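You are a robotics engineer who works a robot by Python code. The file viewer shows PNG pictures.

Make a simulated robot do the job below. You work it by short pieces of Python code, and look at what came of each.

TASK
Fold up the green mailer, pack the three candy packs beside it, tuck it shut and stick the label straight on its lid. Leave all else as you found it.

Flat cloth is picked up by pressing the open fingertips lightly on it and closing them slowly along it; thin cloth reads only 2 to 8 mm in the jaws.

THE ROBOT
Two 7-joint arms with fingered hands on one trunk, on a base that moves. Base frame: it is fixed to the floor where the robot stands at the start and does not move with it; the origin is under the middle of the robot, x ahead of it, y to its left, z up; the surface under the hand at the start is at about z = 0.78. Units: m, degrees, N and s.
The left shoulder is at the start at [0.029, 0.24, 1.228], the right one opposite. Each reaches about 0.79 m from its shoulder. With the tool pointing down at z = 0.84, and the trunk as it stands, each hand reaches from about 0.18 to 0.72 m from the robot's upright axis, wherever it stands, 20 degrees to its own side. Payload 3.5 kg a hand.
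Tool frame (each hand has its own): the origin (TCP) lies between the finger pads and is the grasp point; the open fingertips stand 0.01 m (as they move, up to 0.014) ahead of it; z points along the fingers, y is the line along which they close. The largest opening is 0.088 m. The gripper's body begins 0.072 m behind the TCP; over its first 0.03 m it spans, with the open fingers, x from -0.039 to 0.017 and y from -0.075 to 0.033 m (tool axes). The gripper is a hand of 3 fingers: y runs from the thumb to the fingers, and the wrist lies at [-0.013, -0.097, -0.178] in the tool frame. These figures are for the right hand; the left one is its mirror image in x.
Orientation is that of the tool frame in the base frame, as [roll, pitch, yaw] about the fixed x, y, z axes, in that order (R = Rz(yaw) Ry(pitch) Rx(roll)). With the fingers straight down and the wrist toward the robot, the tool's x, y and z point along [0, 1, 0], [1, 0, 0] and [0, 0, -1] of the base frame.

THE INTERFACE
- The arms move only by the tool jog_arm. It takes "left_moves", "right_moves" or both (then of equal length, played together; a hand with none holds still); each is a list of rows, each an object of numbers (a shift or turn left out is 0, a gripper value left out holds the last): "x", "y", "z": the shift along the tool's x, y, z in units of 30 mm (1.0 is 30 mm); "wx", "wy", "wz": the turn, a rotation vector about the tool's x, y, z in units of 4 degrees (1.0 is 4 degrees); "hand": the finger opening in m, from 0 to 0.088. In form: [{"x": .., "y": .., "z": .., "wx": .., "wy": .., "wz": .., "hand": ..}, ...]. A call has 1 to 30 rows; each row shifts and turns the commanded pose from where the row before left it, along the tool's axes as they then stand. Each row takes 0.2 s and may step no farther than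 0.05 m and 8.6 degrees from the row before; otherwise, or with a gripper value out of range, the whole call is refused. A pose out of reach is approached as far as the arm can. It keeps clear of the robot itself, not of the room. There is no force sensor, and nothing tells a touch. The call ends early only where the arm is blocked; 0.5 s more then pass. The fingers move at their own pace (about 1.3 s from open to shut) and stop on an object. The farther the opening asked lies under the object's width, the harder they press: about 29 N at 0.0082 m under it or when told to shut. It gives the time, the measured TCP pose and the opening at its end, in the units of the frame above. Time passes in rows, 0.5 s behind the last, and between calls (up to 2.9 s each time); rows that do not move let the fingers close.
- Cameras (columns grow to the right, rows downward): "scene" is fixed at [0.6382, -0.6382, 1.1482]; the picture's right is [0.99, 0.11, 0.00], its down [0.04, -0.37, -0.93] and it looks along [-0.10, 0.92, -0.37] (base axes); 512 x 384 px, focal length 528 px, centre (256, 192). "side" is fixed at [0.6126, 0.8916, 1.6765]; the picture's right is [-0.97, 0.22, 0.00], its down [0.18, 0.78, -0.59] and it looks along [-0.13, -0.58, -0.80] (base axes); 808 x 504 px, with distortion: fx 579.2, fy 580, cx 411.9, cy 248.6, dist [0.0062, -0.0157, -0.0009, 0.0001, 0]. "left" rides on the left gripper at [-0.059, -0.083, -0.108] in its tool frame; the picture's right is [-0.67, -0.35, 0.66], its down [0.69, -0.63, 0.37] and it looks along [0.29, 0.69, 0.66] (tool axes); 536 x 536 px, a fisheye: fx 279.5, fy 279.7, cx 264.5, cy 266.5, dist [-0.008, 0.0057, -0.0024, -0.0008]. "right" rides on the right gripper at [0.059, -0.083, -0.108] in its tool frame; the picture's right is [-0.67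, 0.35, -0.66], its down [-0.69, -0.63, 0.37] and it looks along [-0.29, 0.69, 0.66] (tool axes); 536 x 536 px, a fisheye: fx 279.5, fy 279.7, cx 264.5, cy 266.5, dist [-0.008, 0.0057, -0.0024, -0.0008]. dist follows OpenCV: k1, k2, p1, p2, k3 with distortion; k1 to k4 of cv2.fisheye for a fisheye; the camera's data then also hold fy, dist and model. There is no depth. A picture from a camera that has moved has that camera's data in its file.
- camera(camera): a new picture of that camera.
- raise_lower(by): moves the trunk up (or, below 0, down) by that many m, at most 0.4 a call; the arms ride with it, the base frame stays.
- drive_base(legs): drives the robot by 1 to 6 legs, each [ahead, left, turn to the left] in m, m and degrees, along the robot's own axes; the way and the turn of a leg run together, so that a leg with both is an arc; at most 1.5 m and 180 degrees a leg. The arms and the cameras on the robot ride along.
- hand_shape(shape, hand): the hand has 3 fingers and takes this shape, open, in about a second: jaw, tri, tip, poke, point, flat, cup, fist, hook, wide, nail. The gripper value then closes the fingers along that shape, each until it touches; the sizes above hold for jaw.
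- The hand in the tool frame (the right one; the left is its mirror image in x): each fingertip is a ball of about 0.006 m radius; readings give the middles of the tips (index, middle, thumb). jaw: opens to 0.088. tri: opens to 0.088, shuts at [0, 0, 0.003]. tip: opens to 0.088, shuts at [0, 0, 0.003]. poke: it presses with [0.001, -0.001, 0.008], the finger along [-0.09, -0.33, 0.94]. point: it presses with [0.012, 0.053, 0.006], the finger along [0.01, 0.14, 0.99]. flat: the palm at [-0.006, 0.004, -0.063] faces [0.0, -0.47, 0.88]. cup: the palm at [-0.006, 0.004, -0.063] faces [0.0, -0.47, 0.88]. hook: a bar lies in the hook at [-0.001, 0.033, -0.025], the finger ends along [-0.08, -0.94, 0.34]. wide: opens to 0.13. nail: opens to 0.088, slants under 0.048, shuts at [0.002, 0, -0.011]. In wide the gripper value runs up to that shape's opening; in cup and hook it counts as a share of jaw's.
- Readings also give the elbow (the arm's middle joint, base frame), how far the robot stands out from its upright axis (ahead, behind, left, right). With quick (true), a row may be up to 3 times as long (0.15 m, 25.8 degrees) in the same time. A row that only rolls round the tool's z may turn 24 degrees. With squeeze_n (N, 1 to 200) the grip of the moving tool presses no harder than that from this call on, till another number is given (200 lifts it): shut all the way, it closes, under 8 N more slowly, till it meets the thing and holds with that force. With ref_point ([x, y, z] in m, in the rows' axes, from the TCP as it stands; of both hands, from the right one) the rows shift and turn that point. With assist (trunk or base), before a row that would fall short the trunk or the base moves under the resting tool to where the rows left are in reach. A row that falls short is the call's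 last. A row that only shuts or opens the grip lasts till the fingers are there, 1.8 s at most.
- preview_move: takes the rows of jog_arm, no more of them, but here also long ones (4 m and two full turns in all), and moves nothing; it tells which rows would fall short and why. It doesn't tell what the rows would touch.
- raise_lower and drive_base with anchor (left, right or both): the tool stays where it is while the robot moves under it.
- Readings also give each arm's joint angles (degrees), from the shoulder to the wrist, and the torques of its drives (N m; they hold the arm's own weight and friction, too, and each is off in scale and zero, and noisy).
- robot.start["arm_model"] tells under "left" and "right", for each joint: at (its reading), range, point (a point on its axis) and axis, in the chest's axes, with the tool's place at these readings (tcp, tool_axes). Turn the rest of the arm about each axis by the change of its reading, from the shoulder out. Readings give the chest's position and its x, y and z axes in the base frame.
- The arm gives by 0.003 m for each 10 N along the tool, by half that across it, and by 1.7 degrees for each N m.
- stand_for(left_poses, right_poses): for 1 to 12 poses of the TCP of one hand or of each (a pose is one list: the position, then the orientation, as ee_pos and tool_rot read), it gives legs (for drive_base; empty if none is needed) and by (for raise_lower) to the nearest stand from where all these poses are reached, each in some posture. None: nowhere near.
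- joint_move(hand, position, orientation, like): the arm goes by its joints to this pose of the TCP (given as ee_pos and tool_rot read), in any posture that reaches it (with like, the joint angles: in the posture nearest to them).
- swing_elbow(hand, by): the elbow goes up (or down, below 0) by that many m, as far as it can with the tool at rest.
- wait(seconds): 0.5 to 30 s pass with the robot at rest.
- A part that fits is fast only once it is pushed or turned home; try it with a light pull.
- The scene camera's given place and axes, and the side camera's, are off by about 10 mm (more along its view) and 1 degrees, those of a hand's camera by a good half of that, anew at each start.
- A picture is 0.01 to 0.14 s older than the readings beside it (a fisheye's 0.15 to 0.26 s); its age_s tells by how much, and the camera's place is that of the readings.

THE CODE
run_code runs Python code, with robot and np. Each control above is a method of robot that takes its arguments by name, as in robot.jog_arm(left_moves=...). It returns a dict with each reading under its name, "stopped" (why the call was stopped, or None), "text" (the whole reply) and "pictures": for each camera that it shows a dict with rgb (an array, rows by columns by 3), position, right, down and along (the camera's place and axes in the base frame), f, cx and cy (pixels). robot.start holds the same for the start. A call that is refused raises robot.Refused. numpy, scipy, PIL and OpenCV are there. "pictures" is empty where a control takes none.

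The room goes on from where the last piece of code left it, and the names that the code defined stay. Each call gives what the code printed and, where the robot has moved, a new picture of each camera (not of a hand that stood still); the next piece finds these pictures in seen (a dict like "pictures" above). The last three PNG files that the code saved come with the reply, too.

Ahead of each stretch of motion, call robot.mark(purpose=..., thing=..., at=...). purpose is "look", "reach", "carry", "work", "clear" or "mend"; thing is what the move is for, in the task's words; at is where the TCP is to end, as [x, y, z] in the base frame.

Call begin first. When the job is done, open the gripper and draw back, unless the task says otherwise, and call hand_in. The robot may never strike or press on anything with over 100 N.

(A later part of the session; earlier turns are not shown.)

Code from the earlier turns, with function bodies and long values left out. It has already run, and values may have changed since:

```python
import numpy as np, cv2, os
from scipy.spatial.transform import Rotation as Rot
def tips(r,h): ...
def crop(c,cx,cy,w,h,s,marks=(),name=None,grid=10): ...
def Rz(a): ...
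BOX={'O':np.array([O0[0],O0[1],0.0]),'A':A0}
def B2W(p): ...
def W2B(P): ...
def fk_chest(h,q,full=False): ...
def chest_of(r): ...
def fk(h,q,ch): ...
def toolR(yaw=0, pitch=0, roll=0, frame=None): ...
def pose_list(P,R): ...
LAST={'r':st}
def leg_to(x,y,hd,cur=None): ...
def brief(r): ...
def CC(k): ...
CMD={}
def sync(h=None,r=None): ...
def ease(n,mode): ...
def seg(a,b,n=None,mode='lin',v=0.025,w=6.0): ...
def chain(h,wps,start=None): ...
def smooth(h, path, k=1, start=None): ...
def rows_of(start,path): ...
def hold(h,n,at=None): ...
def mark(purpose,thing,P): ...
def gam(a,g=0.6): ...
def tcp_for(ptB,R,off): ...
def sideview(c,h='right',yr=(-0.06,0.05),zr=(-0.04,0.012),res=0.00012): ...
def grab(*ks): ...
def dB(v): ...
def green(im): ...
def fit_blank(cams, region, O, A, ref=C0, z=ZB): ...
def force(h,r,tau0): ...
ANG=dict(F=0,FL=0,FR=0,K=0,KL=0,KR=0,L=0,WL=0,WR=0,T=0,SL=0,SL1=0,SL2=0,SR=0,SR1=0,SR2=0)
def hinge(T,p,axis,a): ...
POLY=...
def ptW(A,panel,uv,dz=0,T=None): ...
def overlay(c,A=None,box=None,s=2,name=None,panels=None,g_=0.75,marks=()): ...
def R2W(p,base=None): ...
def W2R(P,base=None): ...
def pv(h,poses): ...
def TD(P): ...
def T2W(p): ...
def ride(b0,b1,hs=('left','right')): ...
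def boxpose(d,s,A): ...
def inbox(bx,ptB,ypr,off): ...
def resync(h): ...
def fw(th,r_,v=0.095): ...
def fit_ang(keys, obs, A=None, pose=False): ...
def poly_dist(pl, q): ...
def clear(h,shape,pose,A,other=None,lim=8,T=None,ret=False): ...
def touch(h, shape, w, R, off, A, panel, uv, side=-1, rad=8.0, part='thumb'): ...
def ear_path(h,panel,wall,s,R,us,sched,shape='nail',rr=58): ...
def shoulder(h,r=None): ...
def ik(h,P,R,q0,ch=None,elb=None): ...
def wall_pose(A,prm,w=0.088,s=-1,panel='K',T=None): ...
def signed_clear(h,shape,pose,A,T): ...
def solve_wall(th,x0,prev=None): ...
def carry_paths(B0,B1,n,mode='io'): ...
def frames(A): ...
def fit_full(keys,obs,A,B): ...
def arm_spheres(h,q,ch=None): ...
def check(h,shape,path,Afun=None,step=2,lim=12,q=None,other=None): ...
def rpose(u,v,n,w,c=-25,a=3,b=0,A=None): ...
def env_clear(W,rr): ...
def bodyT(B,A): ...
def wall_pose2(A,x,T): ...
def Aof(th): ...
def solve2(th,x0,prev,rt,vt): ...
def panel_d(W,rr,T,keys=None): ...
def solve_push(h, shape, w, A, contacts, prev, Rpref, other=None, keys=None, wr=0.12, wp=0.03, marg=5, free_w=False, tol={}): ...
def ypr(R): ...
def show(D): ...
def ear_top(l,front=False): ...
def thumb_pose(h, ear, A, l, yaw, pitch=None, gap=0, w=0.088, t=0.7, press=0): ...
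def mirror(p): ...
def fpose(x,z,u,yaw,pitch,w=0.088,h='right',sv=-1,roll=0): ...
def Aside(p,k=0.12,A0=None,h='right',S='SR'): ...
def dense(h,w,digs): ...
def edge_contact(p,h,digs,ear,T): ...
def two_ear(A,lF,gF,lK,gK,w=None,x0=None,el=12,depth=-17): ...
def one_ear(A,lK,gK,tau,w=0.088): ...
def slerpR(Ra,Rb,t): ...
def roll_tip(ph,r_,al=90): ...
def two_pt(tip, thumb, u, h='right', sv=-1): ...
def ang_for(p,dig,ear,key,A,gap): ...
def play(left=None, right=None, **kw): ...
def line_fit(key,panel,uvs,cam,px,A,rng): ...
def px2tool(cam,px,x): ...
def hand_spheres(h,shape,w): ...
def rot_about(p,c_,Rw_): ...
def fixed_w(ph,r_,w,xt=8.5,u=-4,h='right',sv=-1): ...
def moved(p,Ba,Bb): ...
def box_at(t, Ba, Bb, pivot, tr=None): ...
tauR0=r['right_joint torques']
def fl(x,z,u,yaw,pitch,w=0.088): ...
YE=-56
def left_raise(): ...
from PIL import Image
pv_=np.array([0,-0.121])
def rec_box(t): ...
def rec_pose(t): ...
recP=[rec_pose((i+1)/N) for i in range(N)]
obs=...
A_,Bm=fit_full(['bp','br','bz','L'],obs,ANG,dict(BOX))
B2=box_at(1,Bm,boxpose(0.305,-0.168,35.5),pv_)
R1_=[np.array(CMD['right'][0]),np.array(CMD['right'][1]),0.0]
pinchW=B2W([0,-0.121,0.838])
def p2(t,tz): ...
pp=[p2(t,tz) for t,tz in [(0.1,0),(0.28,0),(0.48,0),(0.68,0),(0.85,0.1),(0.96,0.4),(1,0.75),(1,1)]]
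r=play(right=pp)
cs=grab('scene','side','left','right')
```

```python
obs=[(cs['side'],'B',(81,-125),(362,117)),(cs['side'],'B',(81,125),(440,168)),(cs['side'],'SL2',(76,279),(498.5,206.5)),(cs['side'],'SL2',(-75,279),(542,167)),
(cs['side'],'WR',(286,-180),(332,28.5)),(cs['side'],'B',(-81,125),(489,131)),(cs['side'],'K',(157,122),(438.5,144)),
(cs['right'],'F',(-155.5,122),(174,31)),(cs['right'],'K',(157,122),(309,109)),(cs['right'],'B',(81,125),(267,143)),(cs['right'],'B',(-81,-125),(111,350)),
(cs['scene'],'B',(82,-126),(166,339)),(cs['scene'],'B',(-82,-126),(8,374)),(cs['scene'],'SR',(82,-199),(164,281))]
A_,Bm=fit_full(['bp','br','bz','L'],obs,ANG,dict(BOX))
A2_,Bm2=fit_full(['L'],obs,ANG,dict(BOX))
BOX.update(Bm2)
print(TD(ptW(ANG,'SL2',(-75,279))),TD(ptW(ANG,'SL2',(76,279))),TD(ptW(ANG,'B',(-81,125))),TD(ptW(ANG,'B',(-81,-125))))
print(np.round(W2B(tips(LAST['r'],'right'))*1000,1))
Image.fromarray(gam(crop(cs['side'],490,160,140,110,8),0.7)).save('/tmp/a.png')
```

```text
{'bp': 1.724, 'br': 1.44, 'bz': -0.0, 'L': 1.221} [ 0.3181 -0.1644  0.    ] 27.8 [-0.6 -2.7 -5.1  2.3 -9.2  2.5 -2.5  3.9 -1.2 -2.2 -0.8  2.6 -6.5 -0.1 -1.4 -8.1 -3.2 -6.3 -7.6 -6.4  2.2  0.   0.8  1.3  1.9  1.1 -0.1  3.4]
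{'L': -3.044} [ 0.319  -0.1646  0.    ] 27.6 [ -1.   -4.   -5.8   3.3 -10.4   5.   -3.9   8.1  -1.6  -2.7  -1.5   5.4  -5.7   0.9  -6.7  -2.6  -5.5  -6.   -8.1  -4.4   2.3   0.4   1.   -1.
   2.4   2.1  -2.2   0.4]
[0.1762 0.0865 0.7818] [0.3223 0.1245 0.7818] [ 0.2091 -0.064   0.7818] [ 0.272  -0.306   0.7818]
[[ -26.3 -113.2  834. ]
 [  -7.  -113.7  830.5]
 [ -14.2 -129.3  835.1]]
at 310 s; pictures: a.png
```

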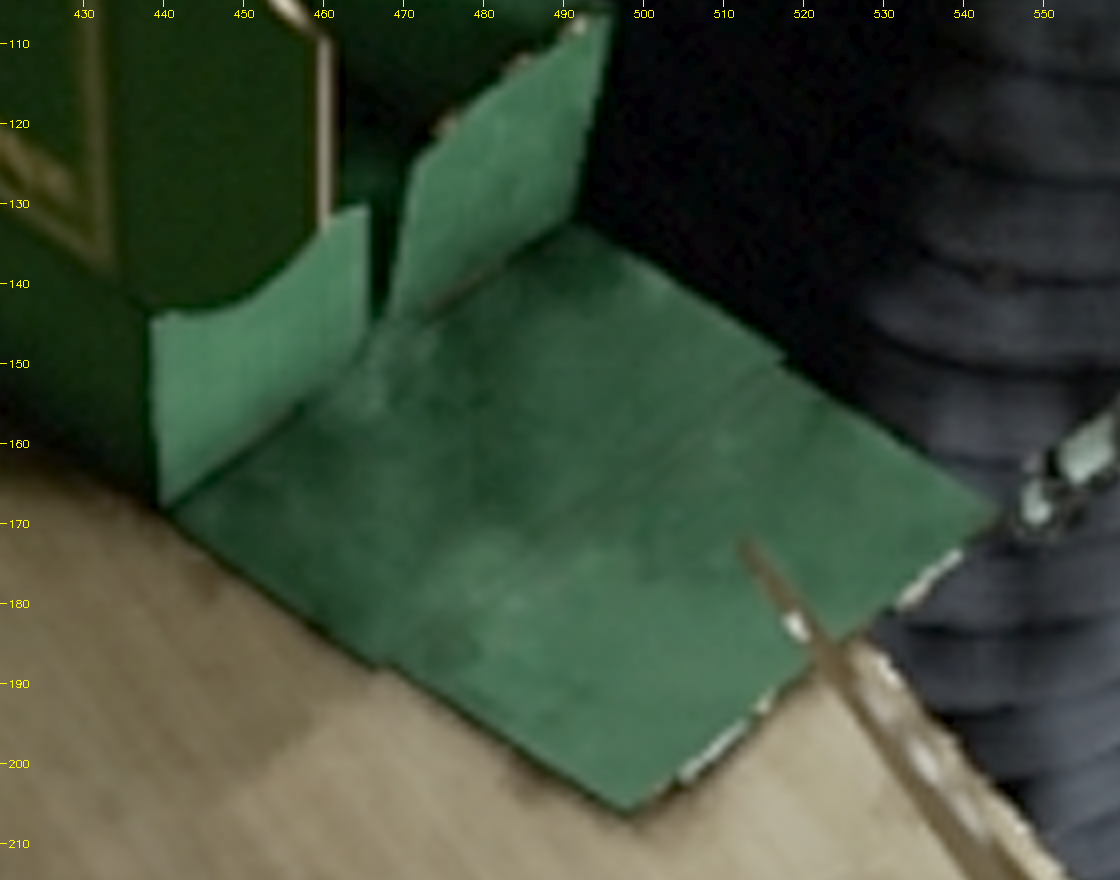

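```python
cs=grab('scene','side','left','right')
overlay(cs['side'],ANG,box=(300,0,620,220),s=4,name='/tmp/o1.png'); overlay(cs['right'],ANG,name='/tmp/o2.png'); overlay(cs['scene'],ANG,box=(0,20,300,384),s=3,name='/tmp/o3.png')
rr_=robot.camera(camera='right'); print({k:v for k,v in rr_.items() if k not in('pictures','text')})
```

```text
{'stopped': None, 'taken': ''}
at 315 s; pictures: o1.png, o2.png, o3.png
```

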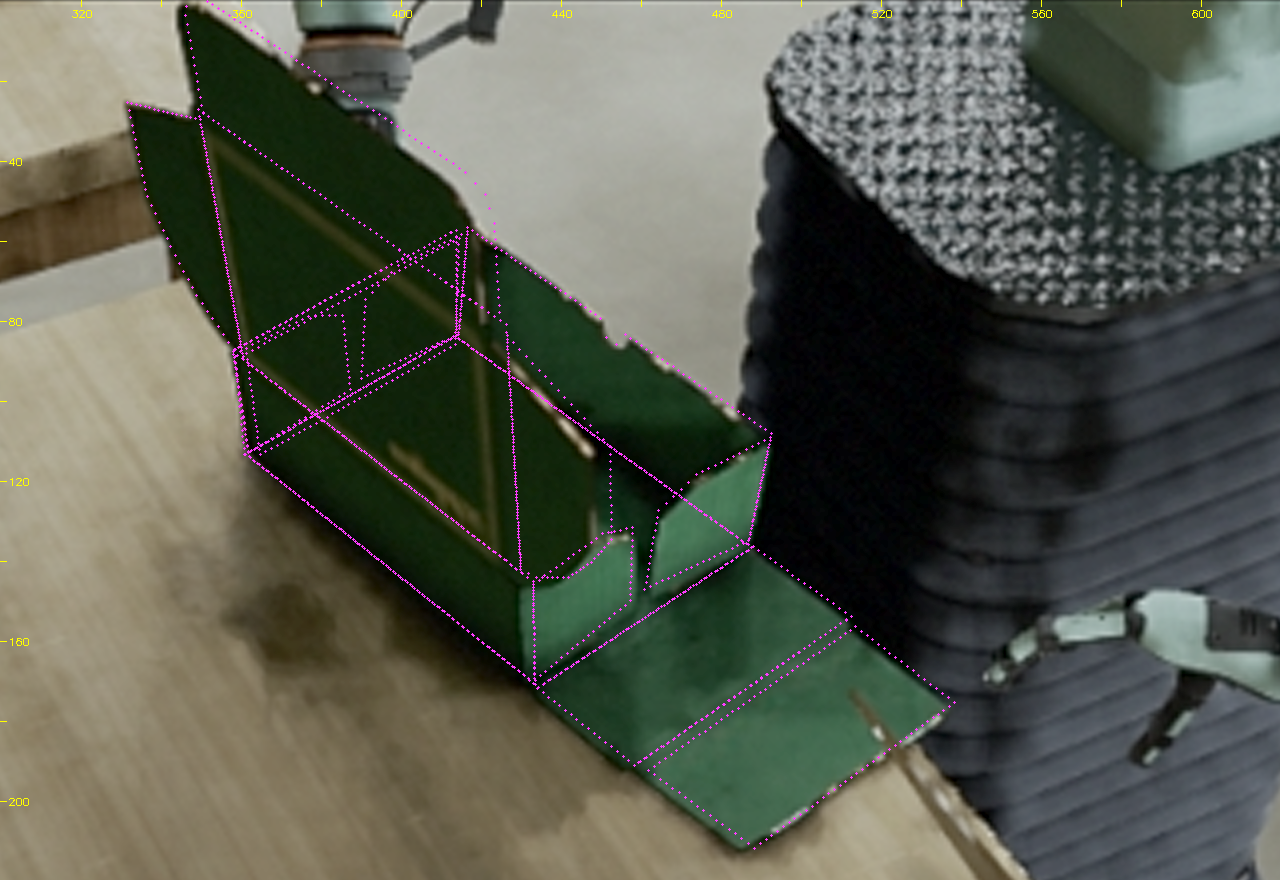

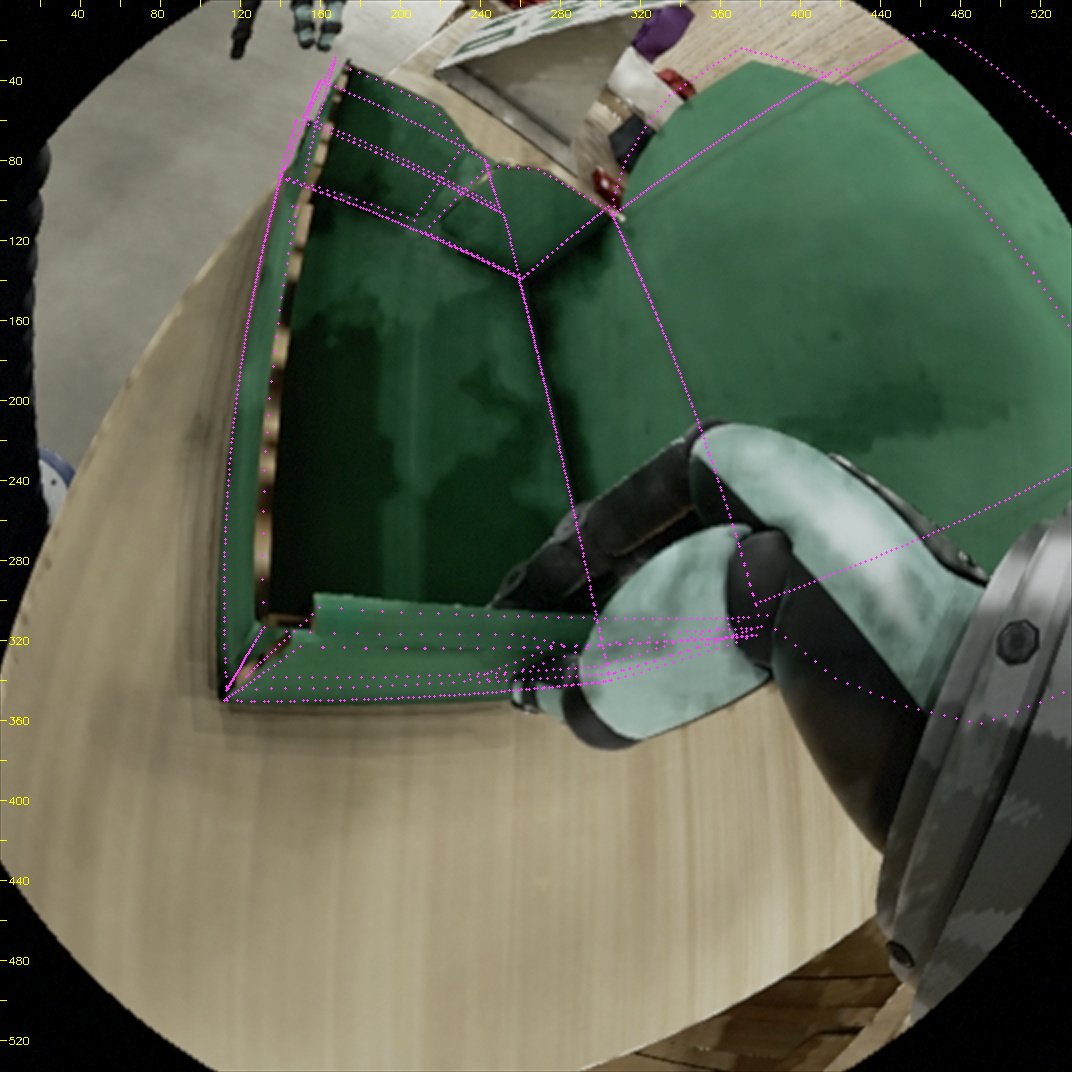

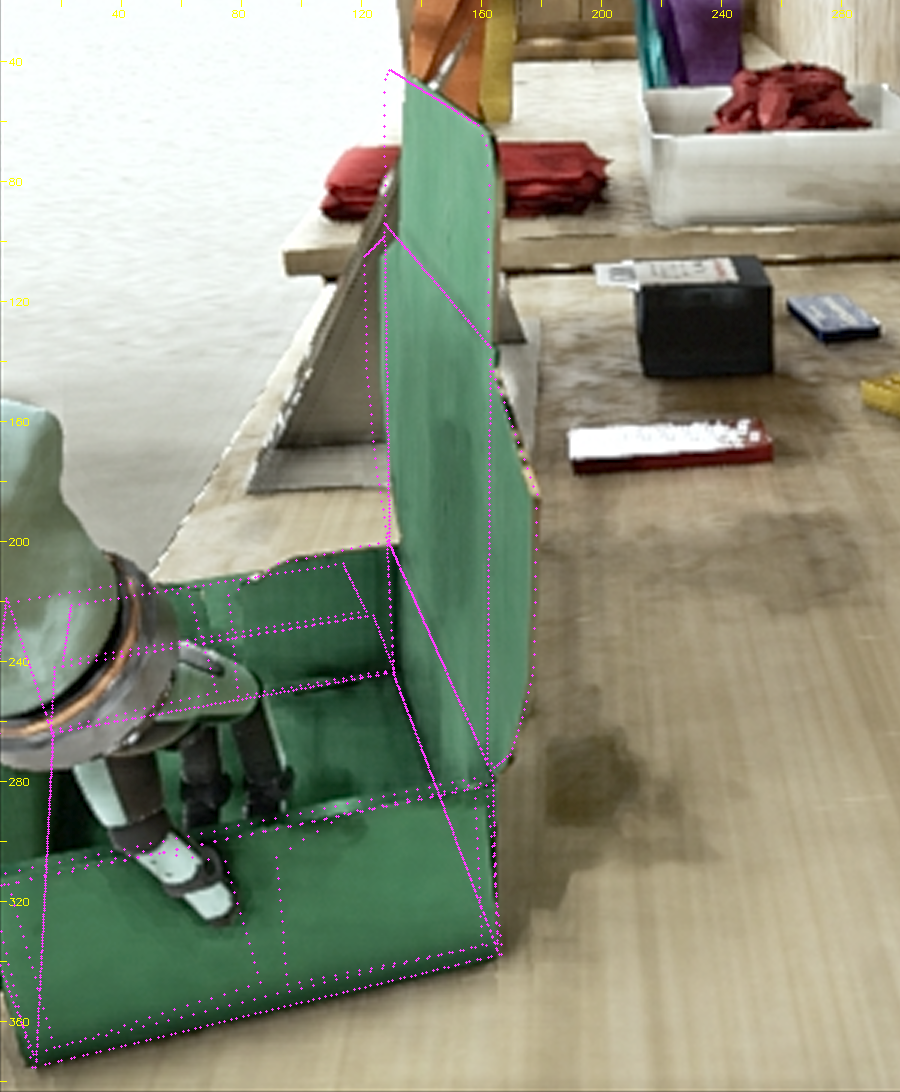

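```python
obs=[(cs['side'],'B',(81,-125),(361,114)),(cs['side'],'B',(81,125),(431,171)),(cs['side'],'SL2',(76,279),(485,212.5)),(cs['side'],'SL2',(-75,279),(536.5,178)),
(cs['side'],'WR',(286,-180),(331,25.5)),(cs['side'],'K',(157,122),(429.5,146)),
(cs['right'],'F',(-155.5,122),(174,31)),(cs['right'],'K',(157,122),(309,109)),(cs['right'],'B',(-81,-125),(111,350)),
(cs['scene'],'B',(82,-126),(166,339)),(cs['scene'],'B',(-82,-126),(9,375)),(cs['scene'],'SR',(82,-199),(164,281))]
A2_,Bm2=fit_full(['L'],obs,ANG,dict(BOX)); BOX.update(Bm2)
P,R,_=CMD['right']; dv=Rz(13)@np.array([-0.022,0,0])
path=chain('right',[(P+dv*0.3,R,0.0,dict(n=1)),(P+dv*0.75,R,0.0,dict(n=1)),(P+dv,R,0.0,dict(n=1)),(P+dv,R,0.0,dict(n=1))])
mark('mend','green mailer',P+dv)
r=play(right=path)
P=P+dv; xs=R[:,0]
path=[[P-xs*0.002,R,0.02],[P-xs*0.005,R,0.036],[P-xs*0.005,R,0.052],[P-xs*0.005+[0,0,0.004],R,0.052],[P-xs*0.005+[0,0,0.022],R,0.052],[P-xs*0.005+[0,0,0.044],R,0.052]]
mark('clear','green mailer',path[-1][0])
r=play(right=path)
cs=grab('scene','side','left','right')
BOX['O']=BOX['O']+dv
overlay(cs['side'],ANG,box=(300,0,620,220),s=4,name='/tmp/o1.png'); overlay(cs['right'],ANG,name='/tmp/o2.png'); overlay(cs['scene'],ANG,box=(0,20,300,384),s=3,name='/tmp/o3.png')
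```

```text
{'L': -2.612} [ 0.3219 -0.1652  0.    ] 26.1 [-0.8 -1.8  0.1  0.8 -1.5  0.5 -1.4 -0.5 -0.6 -1.1 -0.  -0.7 -0.8 -0.6 -1.3 -2.   1.4 -1.4  1.2  0.9  0.9  0.7 -2.   2.1]
t 316.5 stopped None base [-0.0577, -0.2051, 12.7]
  left B [-0.1342  0.3213  0.7778] [146.3, -0.2, 67.0] w 0.0816 wide q [-40.9, 12.8, 20.6, 121.0, 120.5, -66.3, -71.0] elb [-0.5181  0.4079  0.9474]
  right B [-0.0417 -0.112   0.8345] [179.6, -0.8, 167.8] w 0.0025 jaw q [28.1, 34.9, -28.3, 116.8, 81.2, -90.4, 11.9] elb [-0.3254 -0.3439  0.9269]
  err right [-0.4 -0.5 -0.2] [ 0.2 -0.  -0. ] tipsB [[-0.0441, -0.1084, 0.8336], [-0.0279, -0.109, 0.8302], [-0.0366, -0.1248, 0.8343]]
t 319.3 stopped None base [-0.0577, -0.2051, 12.7]
  left B [-0.1339  0.3212  0.7777] [146.3, -0.2, 67.0] w 0.0816 wide q [-40.9, 12.8, 20.6, 120.9, 120.5, -66.4, -71.1] elb [-0.5139  0.4033  0.9458]
  right B [-0.0381 -0.1125  0.8789] [179.8, -0.8, 167.8] w 0.051 jaw q [33.6, 37.5, -27.4, 119.9, 87.4, -95.5, 19.4] elb [-0.2992 -0.3582  0.9465]
  err right [-0.7  2.   0.2] [ 0.4 -0.  -0. ] tipsB [[-0.0229, -0.0851, 0.8768], [-0.0114, -0.0929, 0.8762], [-0.0589, -0.1383, 0.876]]
at 321 s; pictures: scene, right, side, o1.png, o2.png, o3.png
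```

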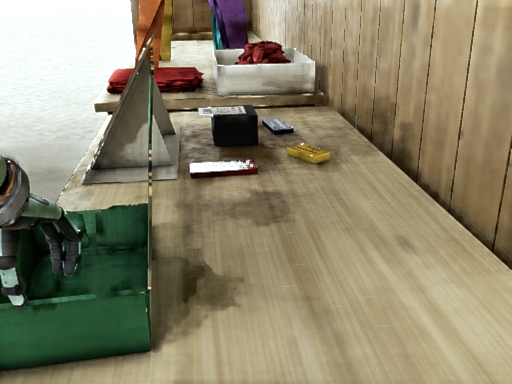

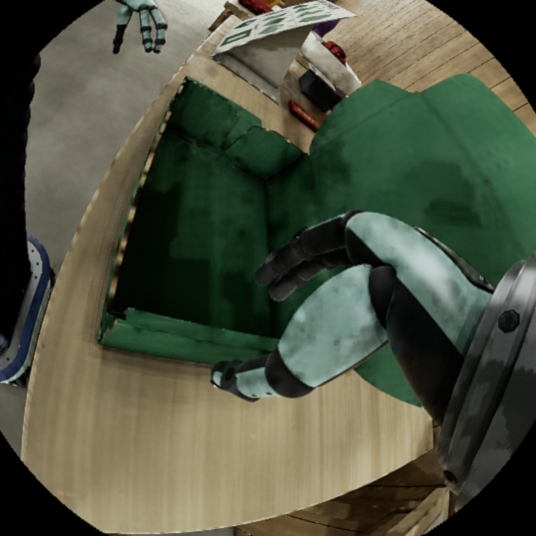

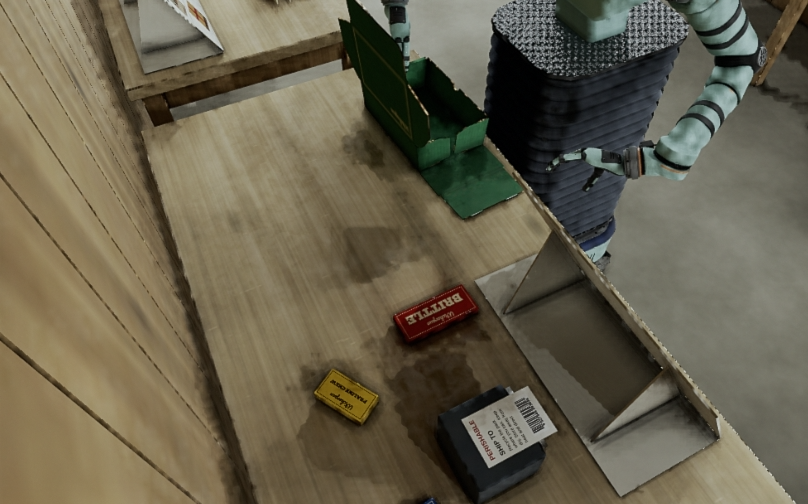

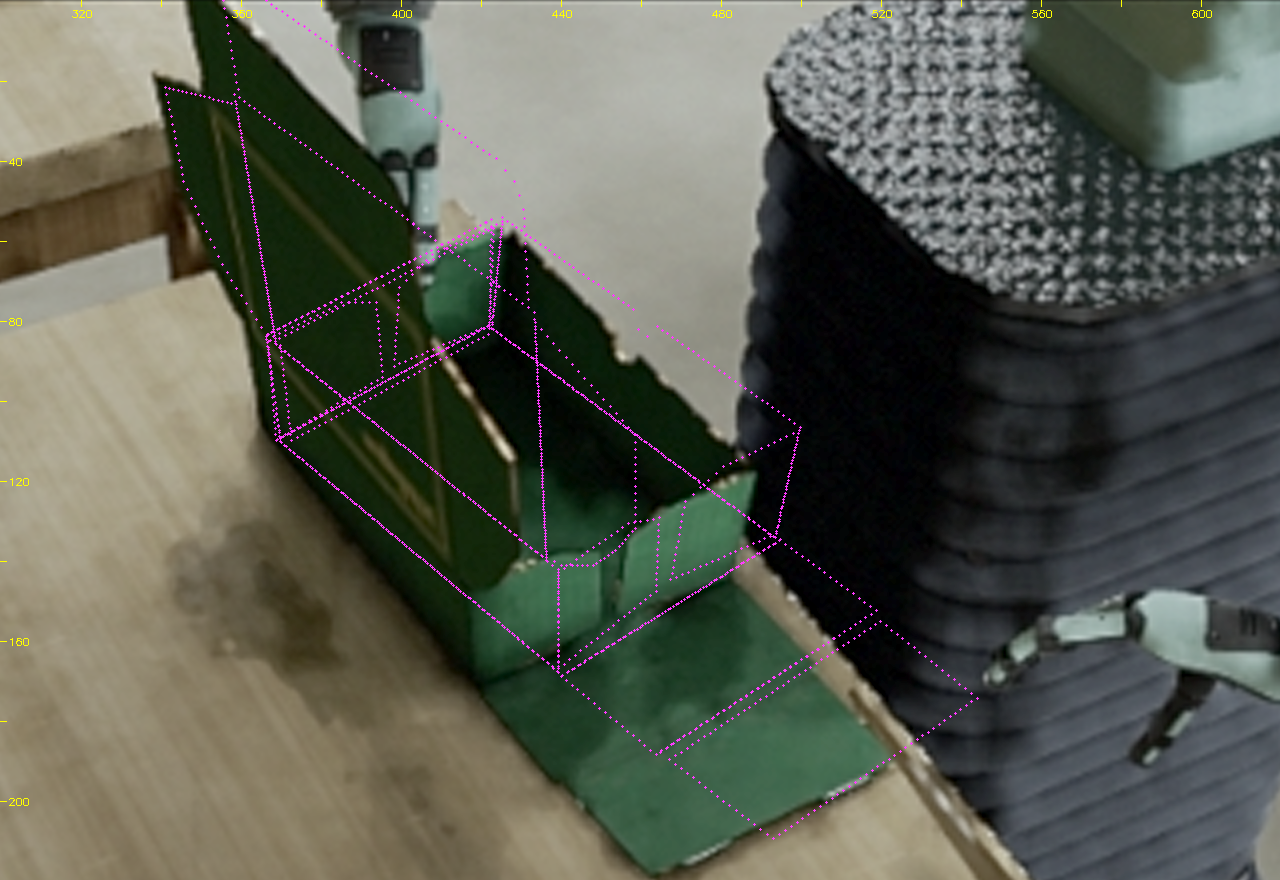

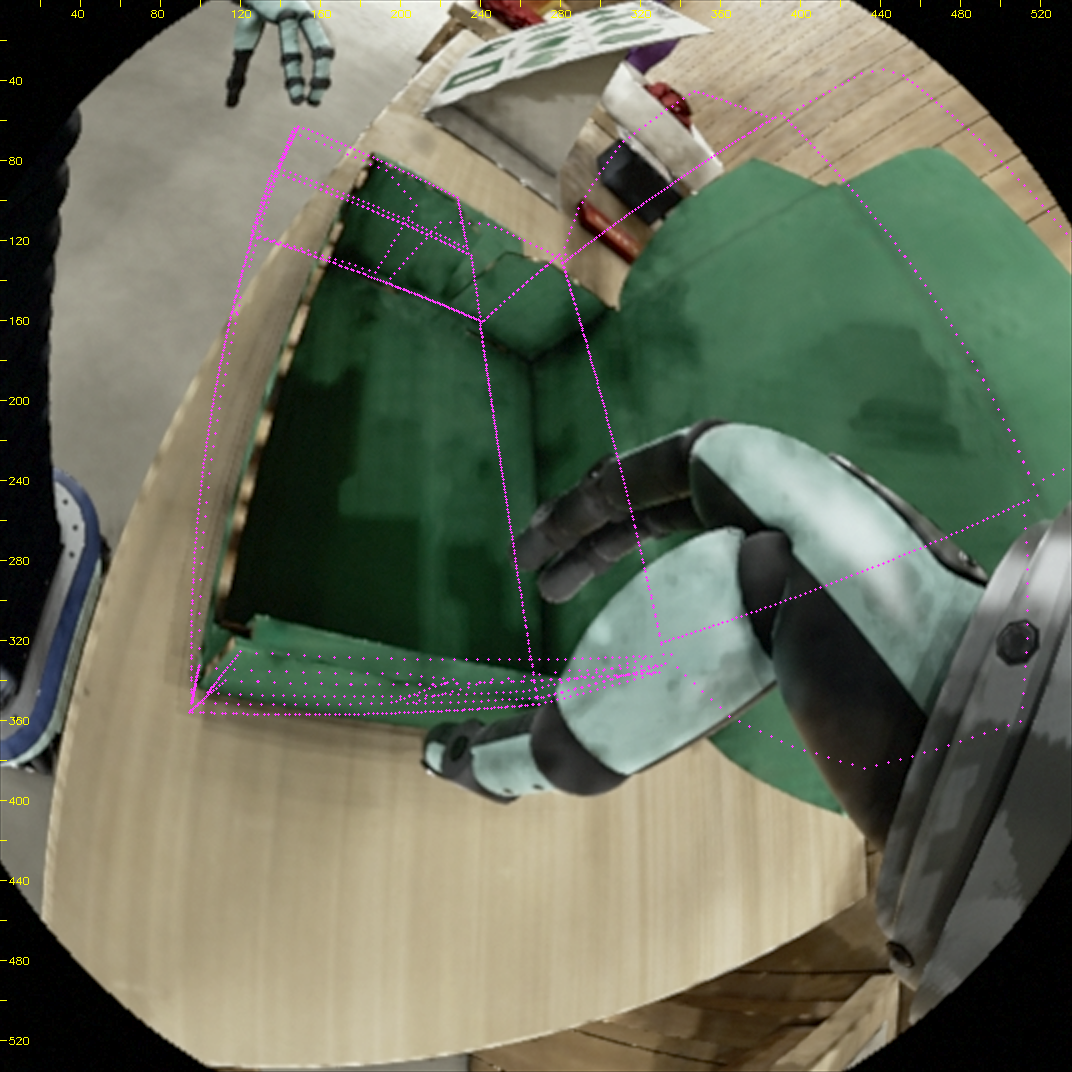

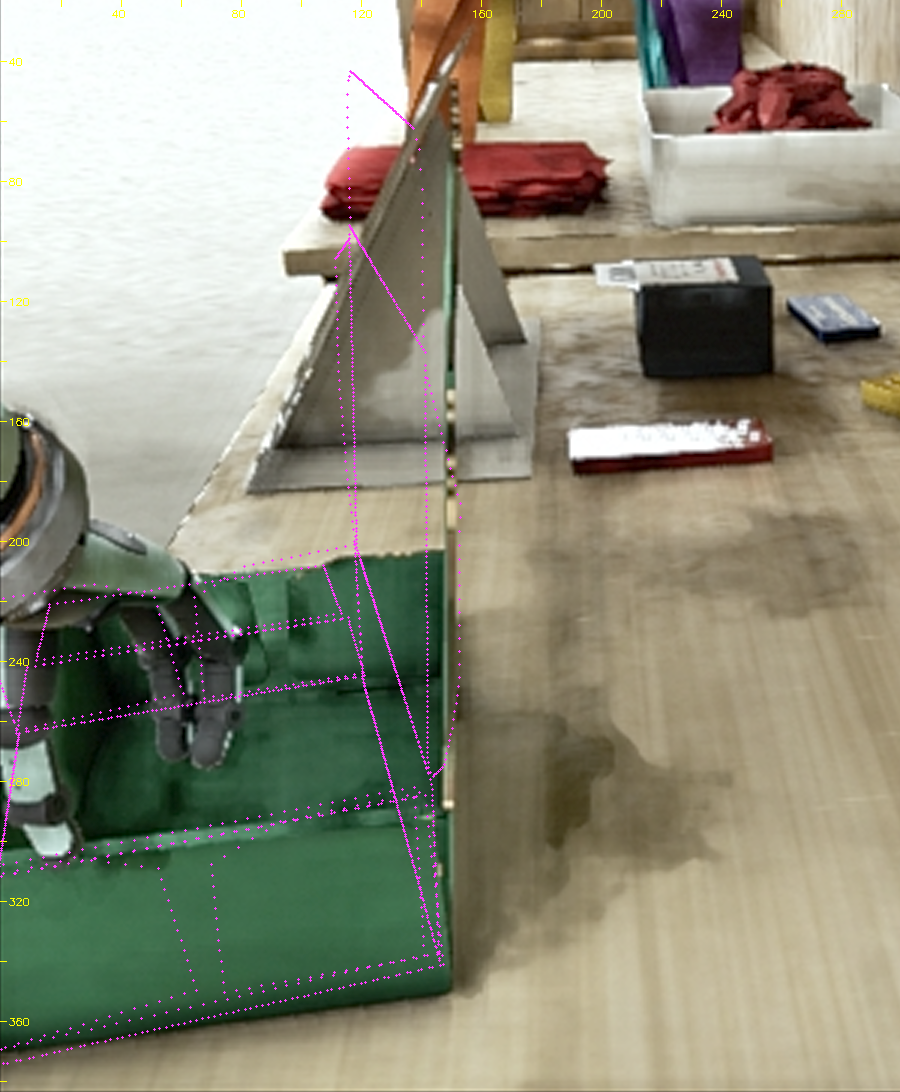

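```python
obs=[(cs['side'],'B',(81,-125),(364.5,105)),(cs['side'],'B',(81,125),(420,171)),(cs['side'],'SL2',(76,279),(463,219.5)),(cs['side'],'B',(-81,125),(483,145)),
(cs['side'],'WR',(286,-180),(338,18.5)),(cs['side'],'K',(157,122),(417,147)),(cs['side'],'F',(-155.5,122),(488.5,117.5)),
(cs['right'],'F',(-155.5,122),(187,77)),(cs['right'],'K',(157,122),(308,154)),(cs['right'],'B',(-81,-125),(99,345)),(cs['right'],'B',(81,125),(266,180)),
(cs['scene'],'B',(82,-126),(150,350)),(cs['scene'],'SR',(82,-199),(149,291))]
A2_,Bm2=fit_full(['L','F','K'],obs,ANG,dict(BOX)); BOX.update(Bm2); ANG.update(A2_)
print(TD(ptW(ANG,'SL2',(-75,279))),TD(ptW(ANG,'SL2',(76,279))),TD(ptW(ANG,'B',(-81,125))),TD(ptW(ANG,'B',(-81,-125))))
print(W2B(CMD['right'][0]),ypr(CMD['right'][1]),W2B(CMD['left'][0]),ypr(CMD['left'][1]),YE)
overlay(cs['side'],ANG,box=(300,0,620,240),s=4,name='/tmp/o1.png')
```

```text
{'L': 3.661, 'F': 86.484, 'K': 82.857} [ 0.3229 -0.1654  0.    ] 17.3 [-0.6  1.2 -0.2  1.2 -0.5 -0.3 -0.7 -0.4 -0.6 -1.6 -1.7 -0.3 -1.9 -0.8 -0.7  0.  -0.3 -1.1  1.6 -1.1 -2.1 -0.2  1.7  0.1 -3.3  1.1]
[0.2274 0.1072 0.7818] [0.378  0.1185 0.7818] [ 0.2329 -0.0468  0.7818] [ 0.2514 -0.2961  0.7818]
[-0.0203 -0.1187  0.8787] [61, 1, 1] [-0.1831  0.2968  0.7782] [-40, 34, 0] -56
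at 321 s; pictures: o1.png
```

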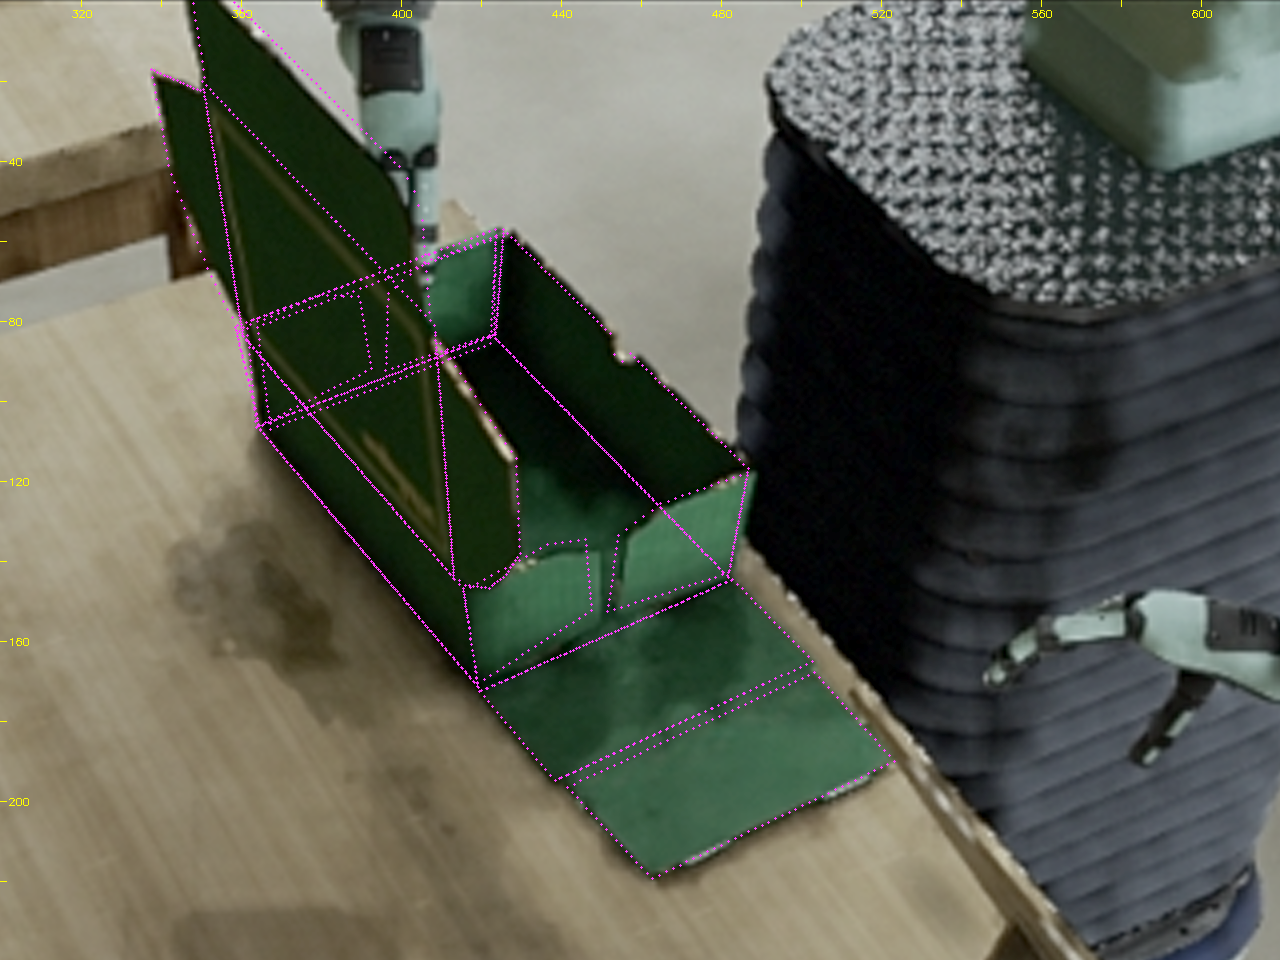

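```python
Rp=toolR(85,0)
for u in [-0.05,-0.06,-0.065,-0.07,-0.075]:
    print(u,clear('right','jaw',[B2W([u,0.072,0.828]),Rp,0.0],ANG,lim=25))
pathA=chain('right',[(B2W([-0.02,-0.08,0.884]),toolR(68,0),0.03,dict(n=2)),(B2W([-0.028,0.0,0.872]),toolR(80,0),0.0,dict(n=3)),(B2W([-0.04,0.06,0.838]),Rp,0.0,dict(n=3)),(B2W([-0.06,0.072,0.828]),Rp,0.0,dict(n=2))])
pathA=smooth('right',pathA,1)
check('right','jaw',pathA,step=1)
```

```text
-0.05 F:index1=21 FL:middle1=10
-0.06 F:index1=11 FL:middle1=11
-0.065 F:index1=6 FL:middle1=11
-0.07 F:index1=1 FL:middle1=12
-0.075 F:index1=-4 FL:middle1=12
0 [36, 36, -29, 118, 88, -96, 18]   
1 [38, 33, -32, 117, 89, -97, 17]   
2 [41, 30, -34, 115, 89, -97, 15]   
3 [43, 26, -37, 112, 88, -98, 13]   
4 [44, 23, -39, 109, 88, -97, 11]   
5 [44, 20, -41, 106, 86, -96, 9]   
6 [45, 17, -43, 103, 83, -95, 7]   
7 [44, 14, -44, 101, 81, -94, 5]   
8 [44, 13, -45, 101, 80, -93, 5]   
9 [42, 12, -47, 102, 78, -93, 6]  F:index1=11 FL:middle1=11 
9 [42, 12, -47, 102, 78, -93, 6]  F:index1=11 FL:middle1=11
at 321 s; pictures: none, as the robot has not moved
```

```python
pathA=chain('right',[(B2W([-0.02,-0.08,0.884]),toolR(68,0),0.03,dict(n=2)),(B2W([-0.028,0.0,0.872]),toolR(80,0),0.0,dict(n=3)),(B2W([-0.04,0.057,0.838]),Rp,0.0,dict(n=3)),(B2W([-0.064,0.068,0.828]),Rp,0.0,dict(n=2))])
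pathA=smooth('right',pathA,1)
pathA+=chain('right',[(B2W([-0.108,0.066,0.828]),toolR(91,0),0.0,dict(n=5)),(B2W([-0.112,0.066,0.828]),toolR(92,0),0.0,dict(n=1))],start=pathA[-1])
mark('mend','green mailer',pathA[-1][0])
r=play(right=pathA,squeeze_n=200)
cs=grab('scene','side','left','right')
Bg=box_at(1,dict(BOX),dict(BOX),pv_)
piv=B2W([0,-0.2,0]); Bg={'O':piv+Rz(8.6)@(BOX['O']-piv),'A':BOX['A']+8.6}; Bg['O'][2]=0; BOX.update(Bg)
overlay(cs['side'],ANG,box=(300,0,620,240),s=4,name='/tmp/o1.png'); overlay(cs['left'],ANG,name='/tmp/o2.png')
```

```text
t 325.9 stopped None base [-0.0577, -0.2051, 12.7]
  left B [-0.1828  0.2976  0.7775] [146.3, -0.2, 67.0] w 0.0816 wide q [-40.9, 12.8, 20.6, 120.9, 120.5, -66.3, -71.1] elb [-0.5708  0.3197  0.9458]
  right B [-0.1134  0.0679  0.8238] [-179.7, 0.0, -160.5] w 0.0001 jaw q [39.6, 14.6, -50.9, 110.6, 80.0, -95.4, 6.9] elb [-0.2153 -0.2736  0.9091]
  err right [-1.4  1.9 -4.2] [ 0.3 -0.  -0.2] tipsB [[-0.1181, 0.0657, 0.821], [-0.1046, 0.0682, 0.822], [-0.1111, 0.069, 0.8242]]
at 328 s; pictures: scene, right, side, o1.png, o2.png
```

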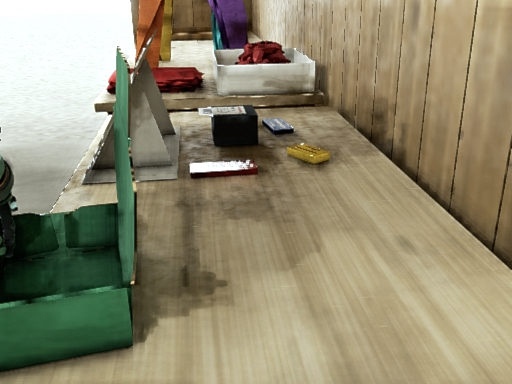

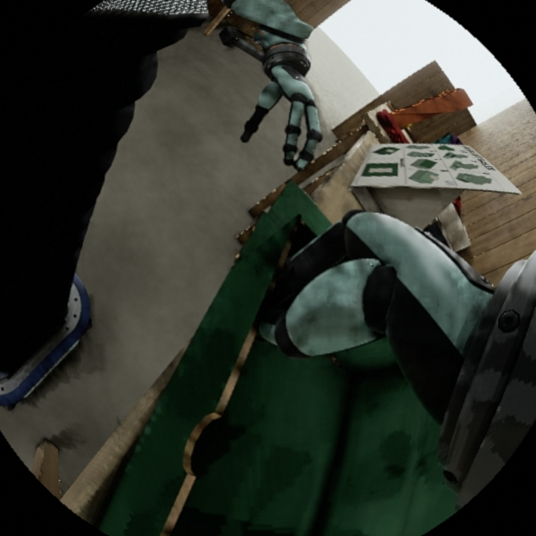

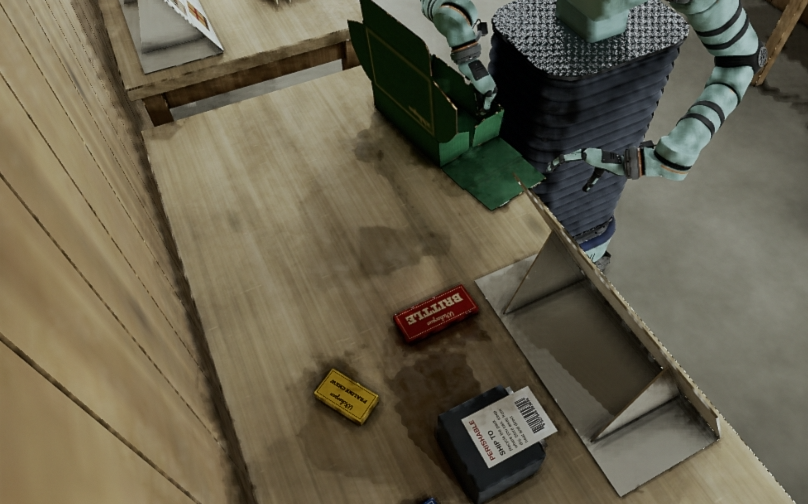

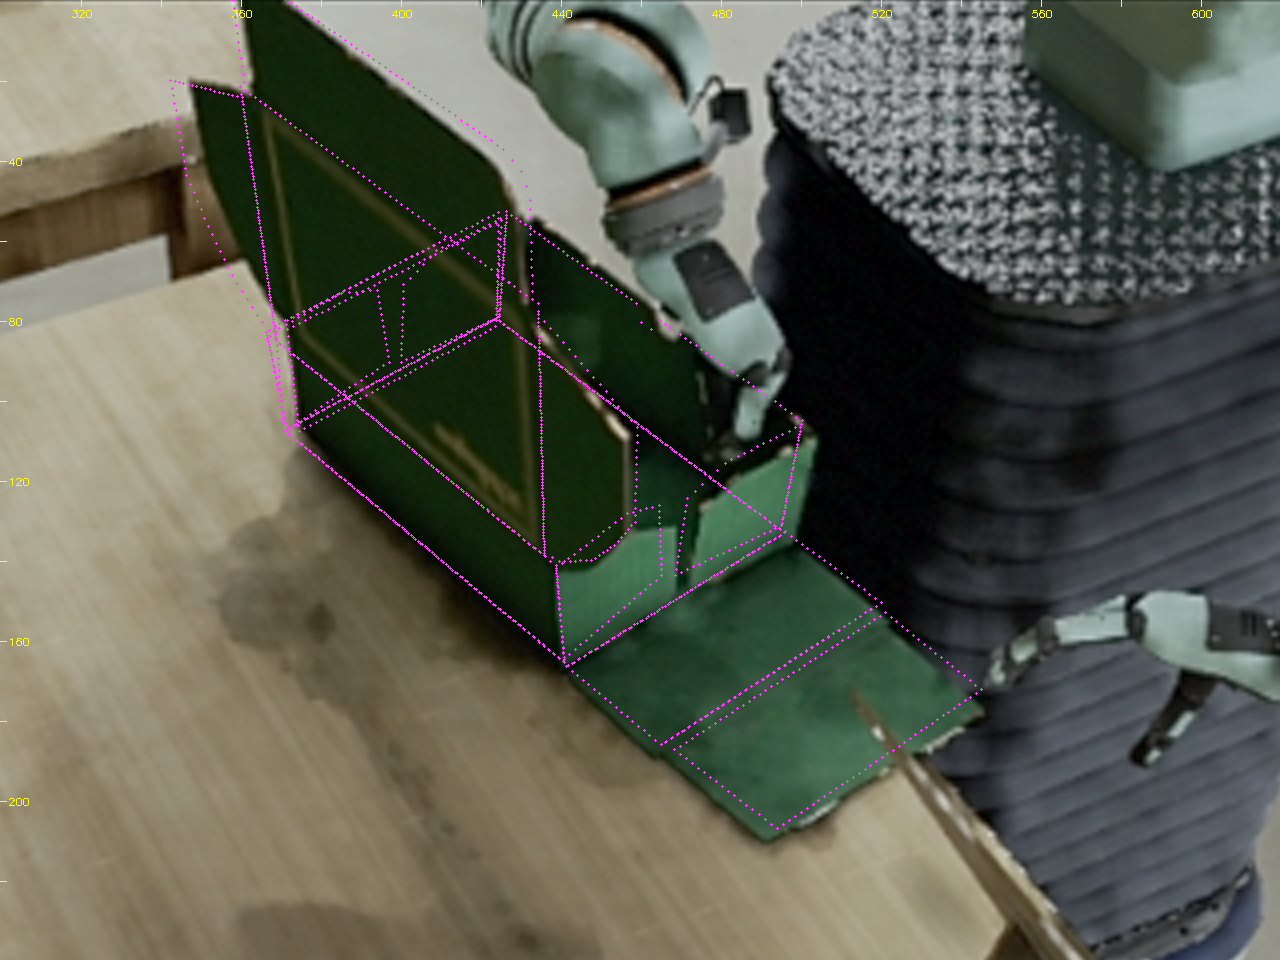

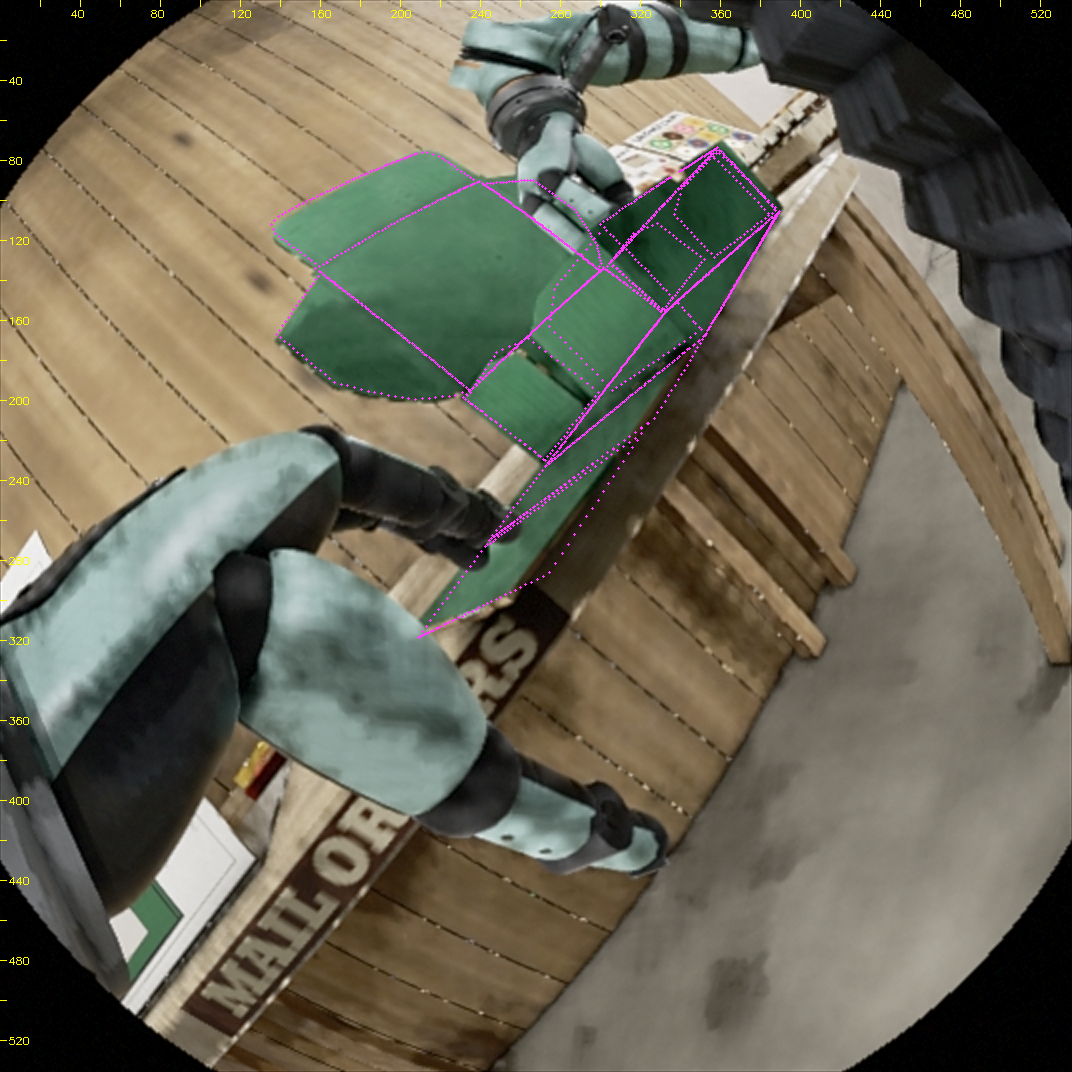

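```python
obs=[(cs['side'],'B',(81,-125),(374,108)),(cs['side'],'B',(81,125),(441,169)),(cs['side'],'SL2',(76,279),(491,210)),(cs['side'],'B',(-81,125),(499,135)),(cs['side'],'SL2',(-75,279),(545,177.5)),
(cs['side'],'WR',(286,-180),(347,20)),(cs['side'],'K',(157,122),(439,142)),(cs['side'],'F',(-155.5,122),(503.5,108)),
(cs['right'],'SL2',(-75,279),(292,181)),
(cs['scene'],'B',(82,-126),(133,346)),(cs['scene'],'SR',(82,-199),(130,287))]
A2_,Bm2=fit_full(['L','F','K'],obs,ANG,dict(BOX)); BOX.update(Bm2); ANG.update(A2_)
print(TD(ptW(ANG,'SL2',(-75,279))),TD(ptW(ANG,'SL2',(76,279))),TD(ptW(ANG,'B',(-81,125))),TD(ptW(ANG,'B',(-81,-125))))
print(W2B(CMD['left'][0]),ypr(CMD['left'][1]),np.round(W2B(tips(LAST['r'],'left'))*1000))
YE=-48
ent,upL=left_raise()
pressR=[B2W([0.0,-0.022,0.786]),toolR(85,0),0.0]
check('left','wide',[fl(176,22,-62,YE,34)]+ent,step=1,lim=15)
for i,p in enumerate(upL):
    A=Aside(p,h='left',S='SL'); print('SL',A['SL'],end=' ')
    check('left','wide',[p],Afun=lambda i:A,step=5,lim=12,other=('right','jaw',pressR))
```

```text
{'L': -3.216, 'F': 82.446, 'K': 86.958} [ 0.2921 -0.1616  0.    ] 22.8 [-0.1 -1.1 -0.8 -0.5 -1.3  1.6 -1.8  2.1 -1.   1.1 -0.6 -1.1  0.  -0.1  0.2  0.4 -2.8 -0.7  1.5 -1.9 -2.3 -0.2]
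[0.1708 0.1006 0.7818] [0.3196 0.1262 0.7818] [ 0.191  -0.0522  0.7818] [ 0.2334 -0.2986  0.7818]
[-0.1239  0.3041  0.7782] [-46, 34, 0] [[ -97.  271.  802.]
 [ -87.  281.  803.]
 [-153.  334.  749.]]
0 [-35, 19, 23, 115, 125, -68, -69]   
1 [-33, 18, 22, 110, 125, -70, -72]  SL2:index0=14 
2 [-31, 17, 21, 109, 124, -69, -73]  SL2:index0=7 
3 [-30, 15, 20, 107, 122, -68, -74]  SL2:index1=3 
4 [-28, 14, 19, 106, 121, -68, -75]  SL2:index1=-1 table:middle0=-32 
4 [-28, 14, 19, 106, 121, -68, -75]  SL2:index1=-1 table:middle0=-32 
SL 6.0 0 [-30, 15, 19, 109, 120, -67, -73]  SL2:index1=-0 table:middle0=-17 
0 [-30, 15, 19, 109, 120, -67, -73]  SL2:index1=-0 table:middle0=-17 
SL 11.0 0 [-31, 16, 19, 113, 119, -66, -70]  SL2:index1=-1 table:middle0=1 
0 [-31, 16, 19, 113, 119, -66, -70]  SL2:index1=-1 table:middle0=1 
SL 16.0 0 [-31, 19, 19, 116, 119, -67, -66]  SL2:index1=-2 
0 [-31, 19, 19, 116, 119, -67, -66]  SL2:index1=-2 
SL 22.0 0 [-31, 21, 19, 118, 119, -67, -63]  SL2:index1=-1 
0 [-31, 21, 19, 118, 119, -67, -63]  SL2:index1=-1 
SL 27.0 0 [-29, 25, 18, 120, 120, -67, -60]  SL2:index1=-2 
0 [-29, 25, 18, 120, 120, -67, -60]  SL2:index1=-2 
SL 33.0 0 [-27, 29, 18, 121, 123, -69, -57]  SL2:index1=-3 
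0 [-27, 29, 18, 121, 123, -69, -57]  SL2:index1=-3 
SL 40.0 0 [-23, 33, 16, 121, 125, -71, -54]  SL2:index1=-0 
0 [-23, 33, 16, 121, 125, -71, -54]  SL2:index1=-0 
SL 46.0 0 [-19, 37, 15, 121, 127, -73, -51]  SL2:index0=-2 
0 [-19, 37, 15, 121, 127, -73, -51]  SL2:index0=-2 
SL 53.0 0 [-15, 41, 12, 120, 128, -75, -48]  SL2:index0=-2 
0 [-15, 41, 12, 120, 128, -75, -48]  SL2:index0=-2 
SL 60.0 0 [-9, 43, 9, 119, 130, -77, -46]  SL2:index0=-2 
0 [-9, 43, 9, 119, 130, -77, -46]  SL2:index0=-2 
SL 67.0 0 [-4, 45, 6, 118, 131, -80, -43]  SL2:middle0=-2 
0 [-4, 45, 6, 118, 131, -80, -43]  SL2:middle0=-2 
SL 74.0 0 [2, 45, 3, 116, 132, -83, -42]  SL2:middle0=-1 
0 [2, 45, 3, 116, 132, -83, -42]  SL2:middle0=-1 
SL 79.0 0 [4, 44, 1, 116, 130, -83, -40]  SL2:middle0=-2 
0 [4, 44, 1, 116, 130, -83, -40]  SL2:middle0=-2
at 328 s; pictures: none, as the robot has not moved
```

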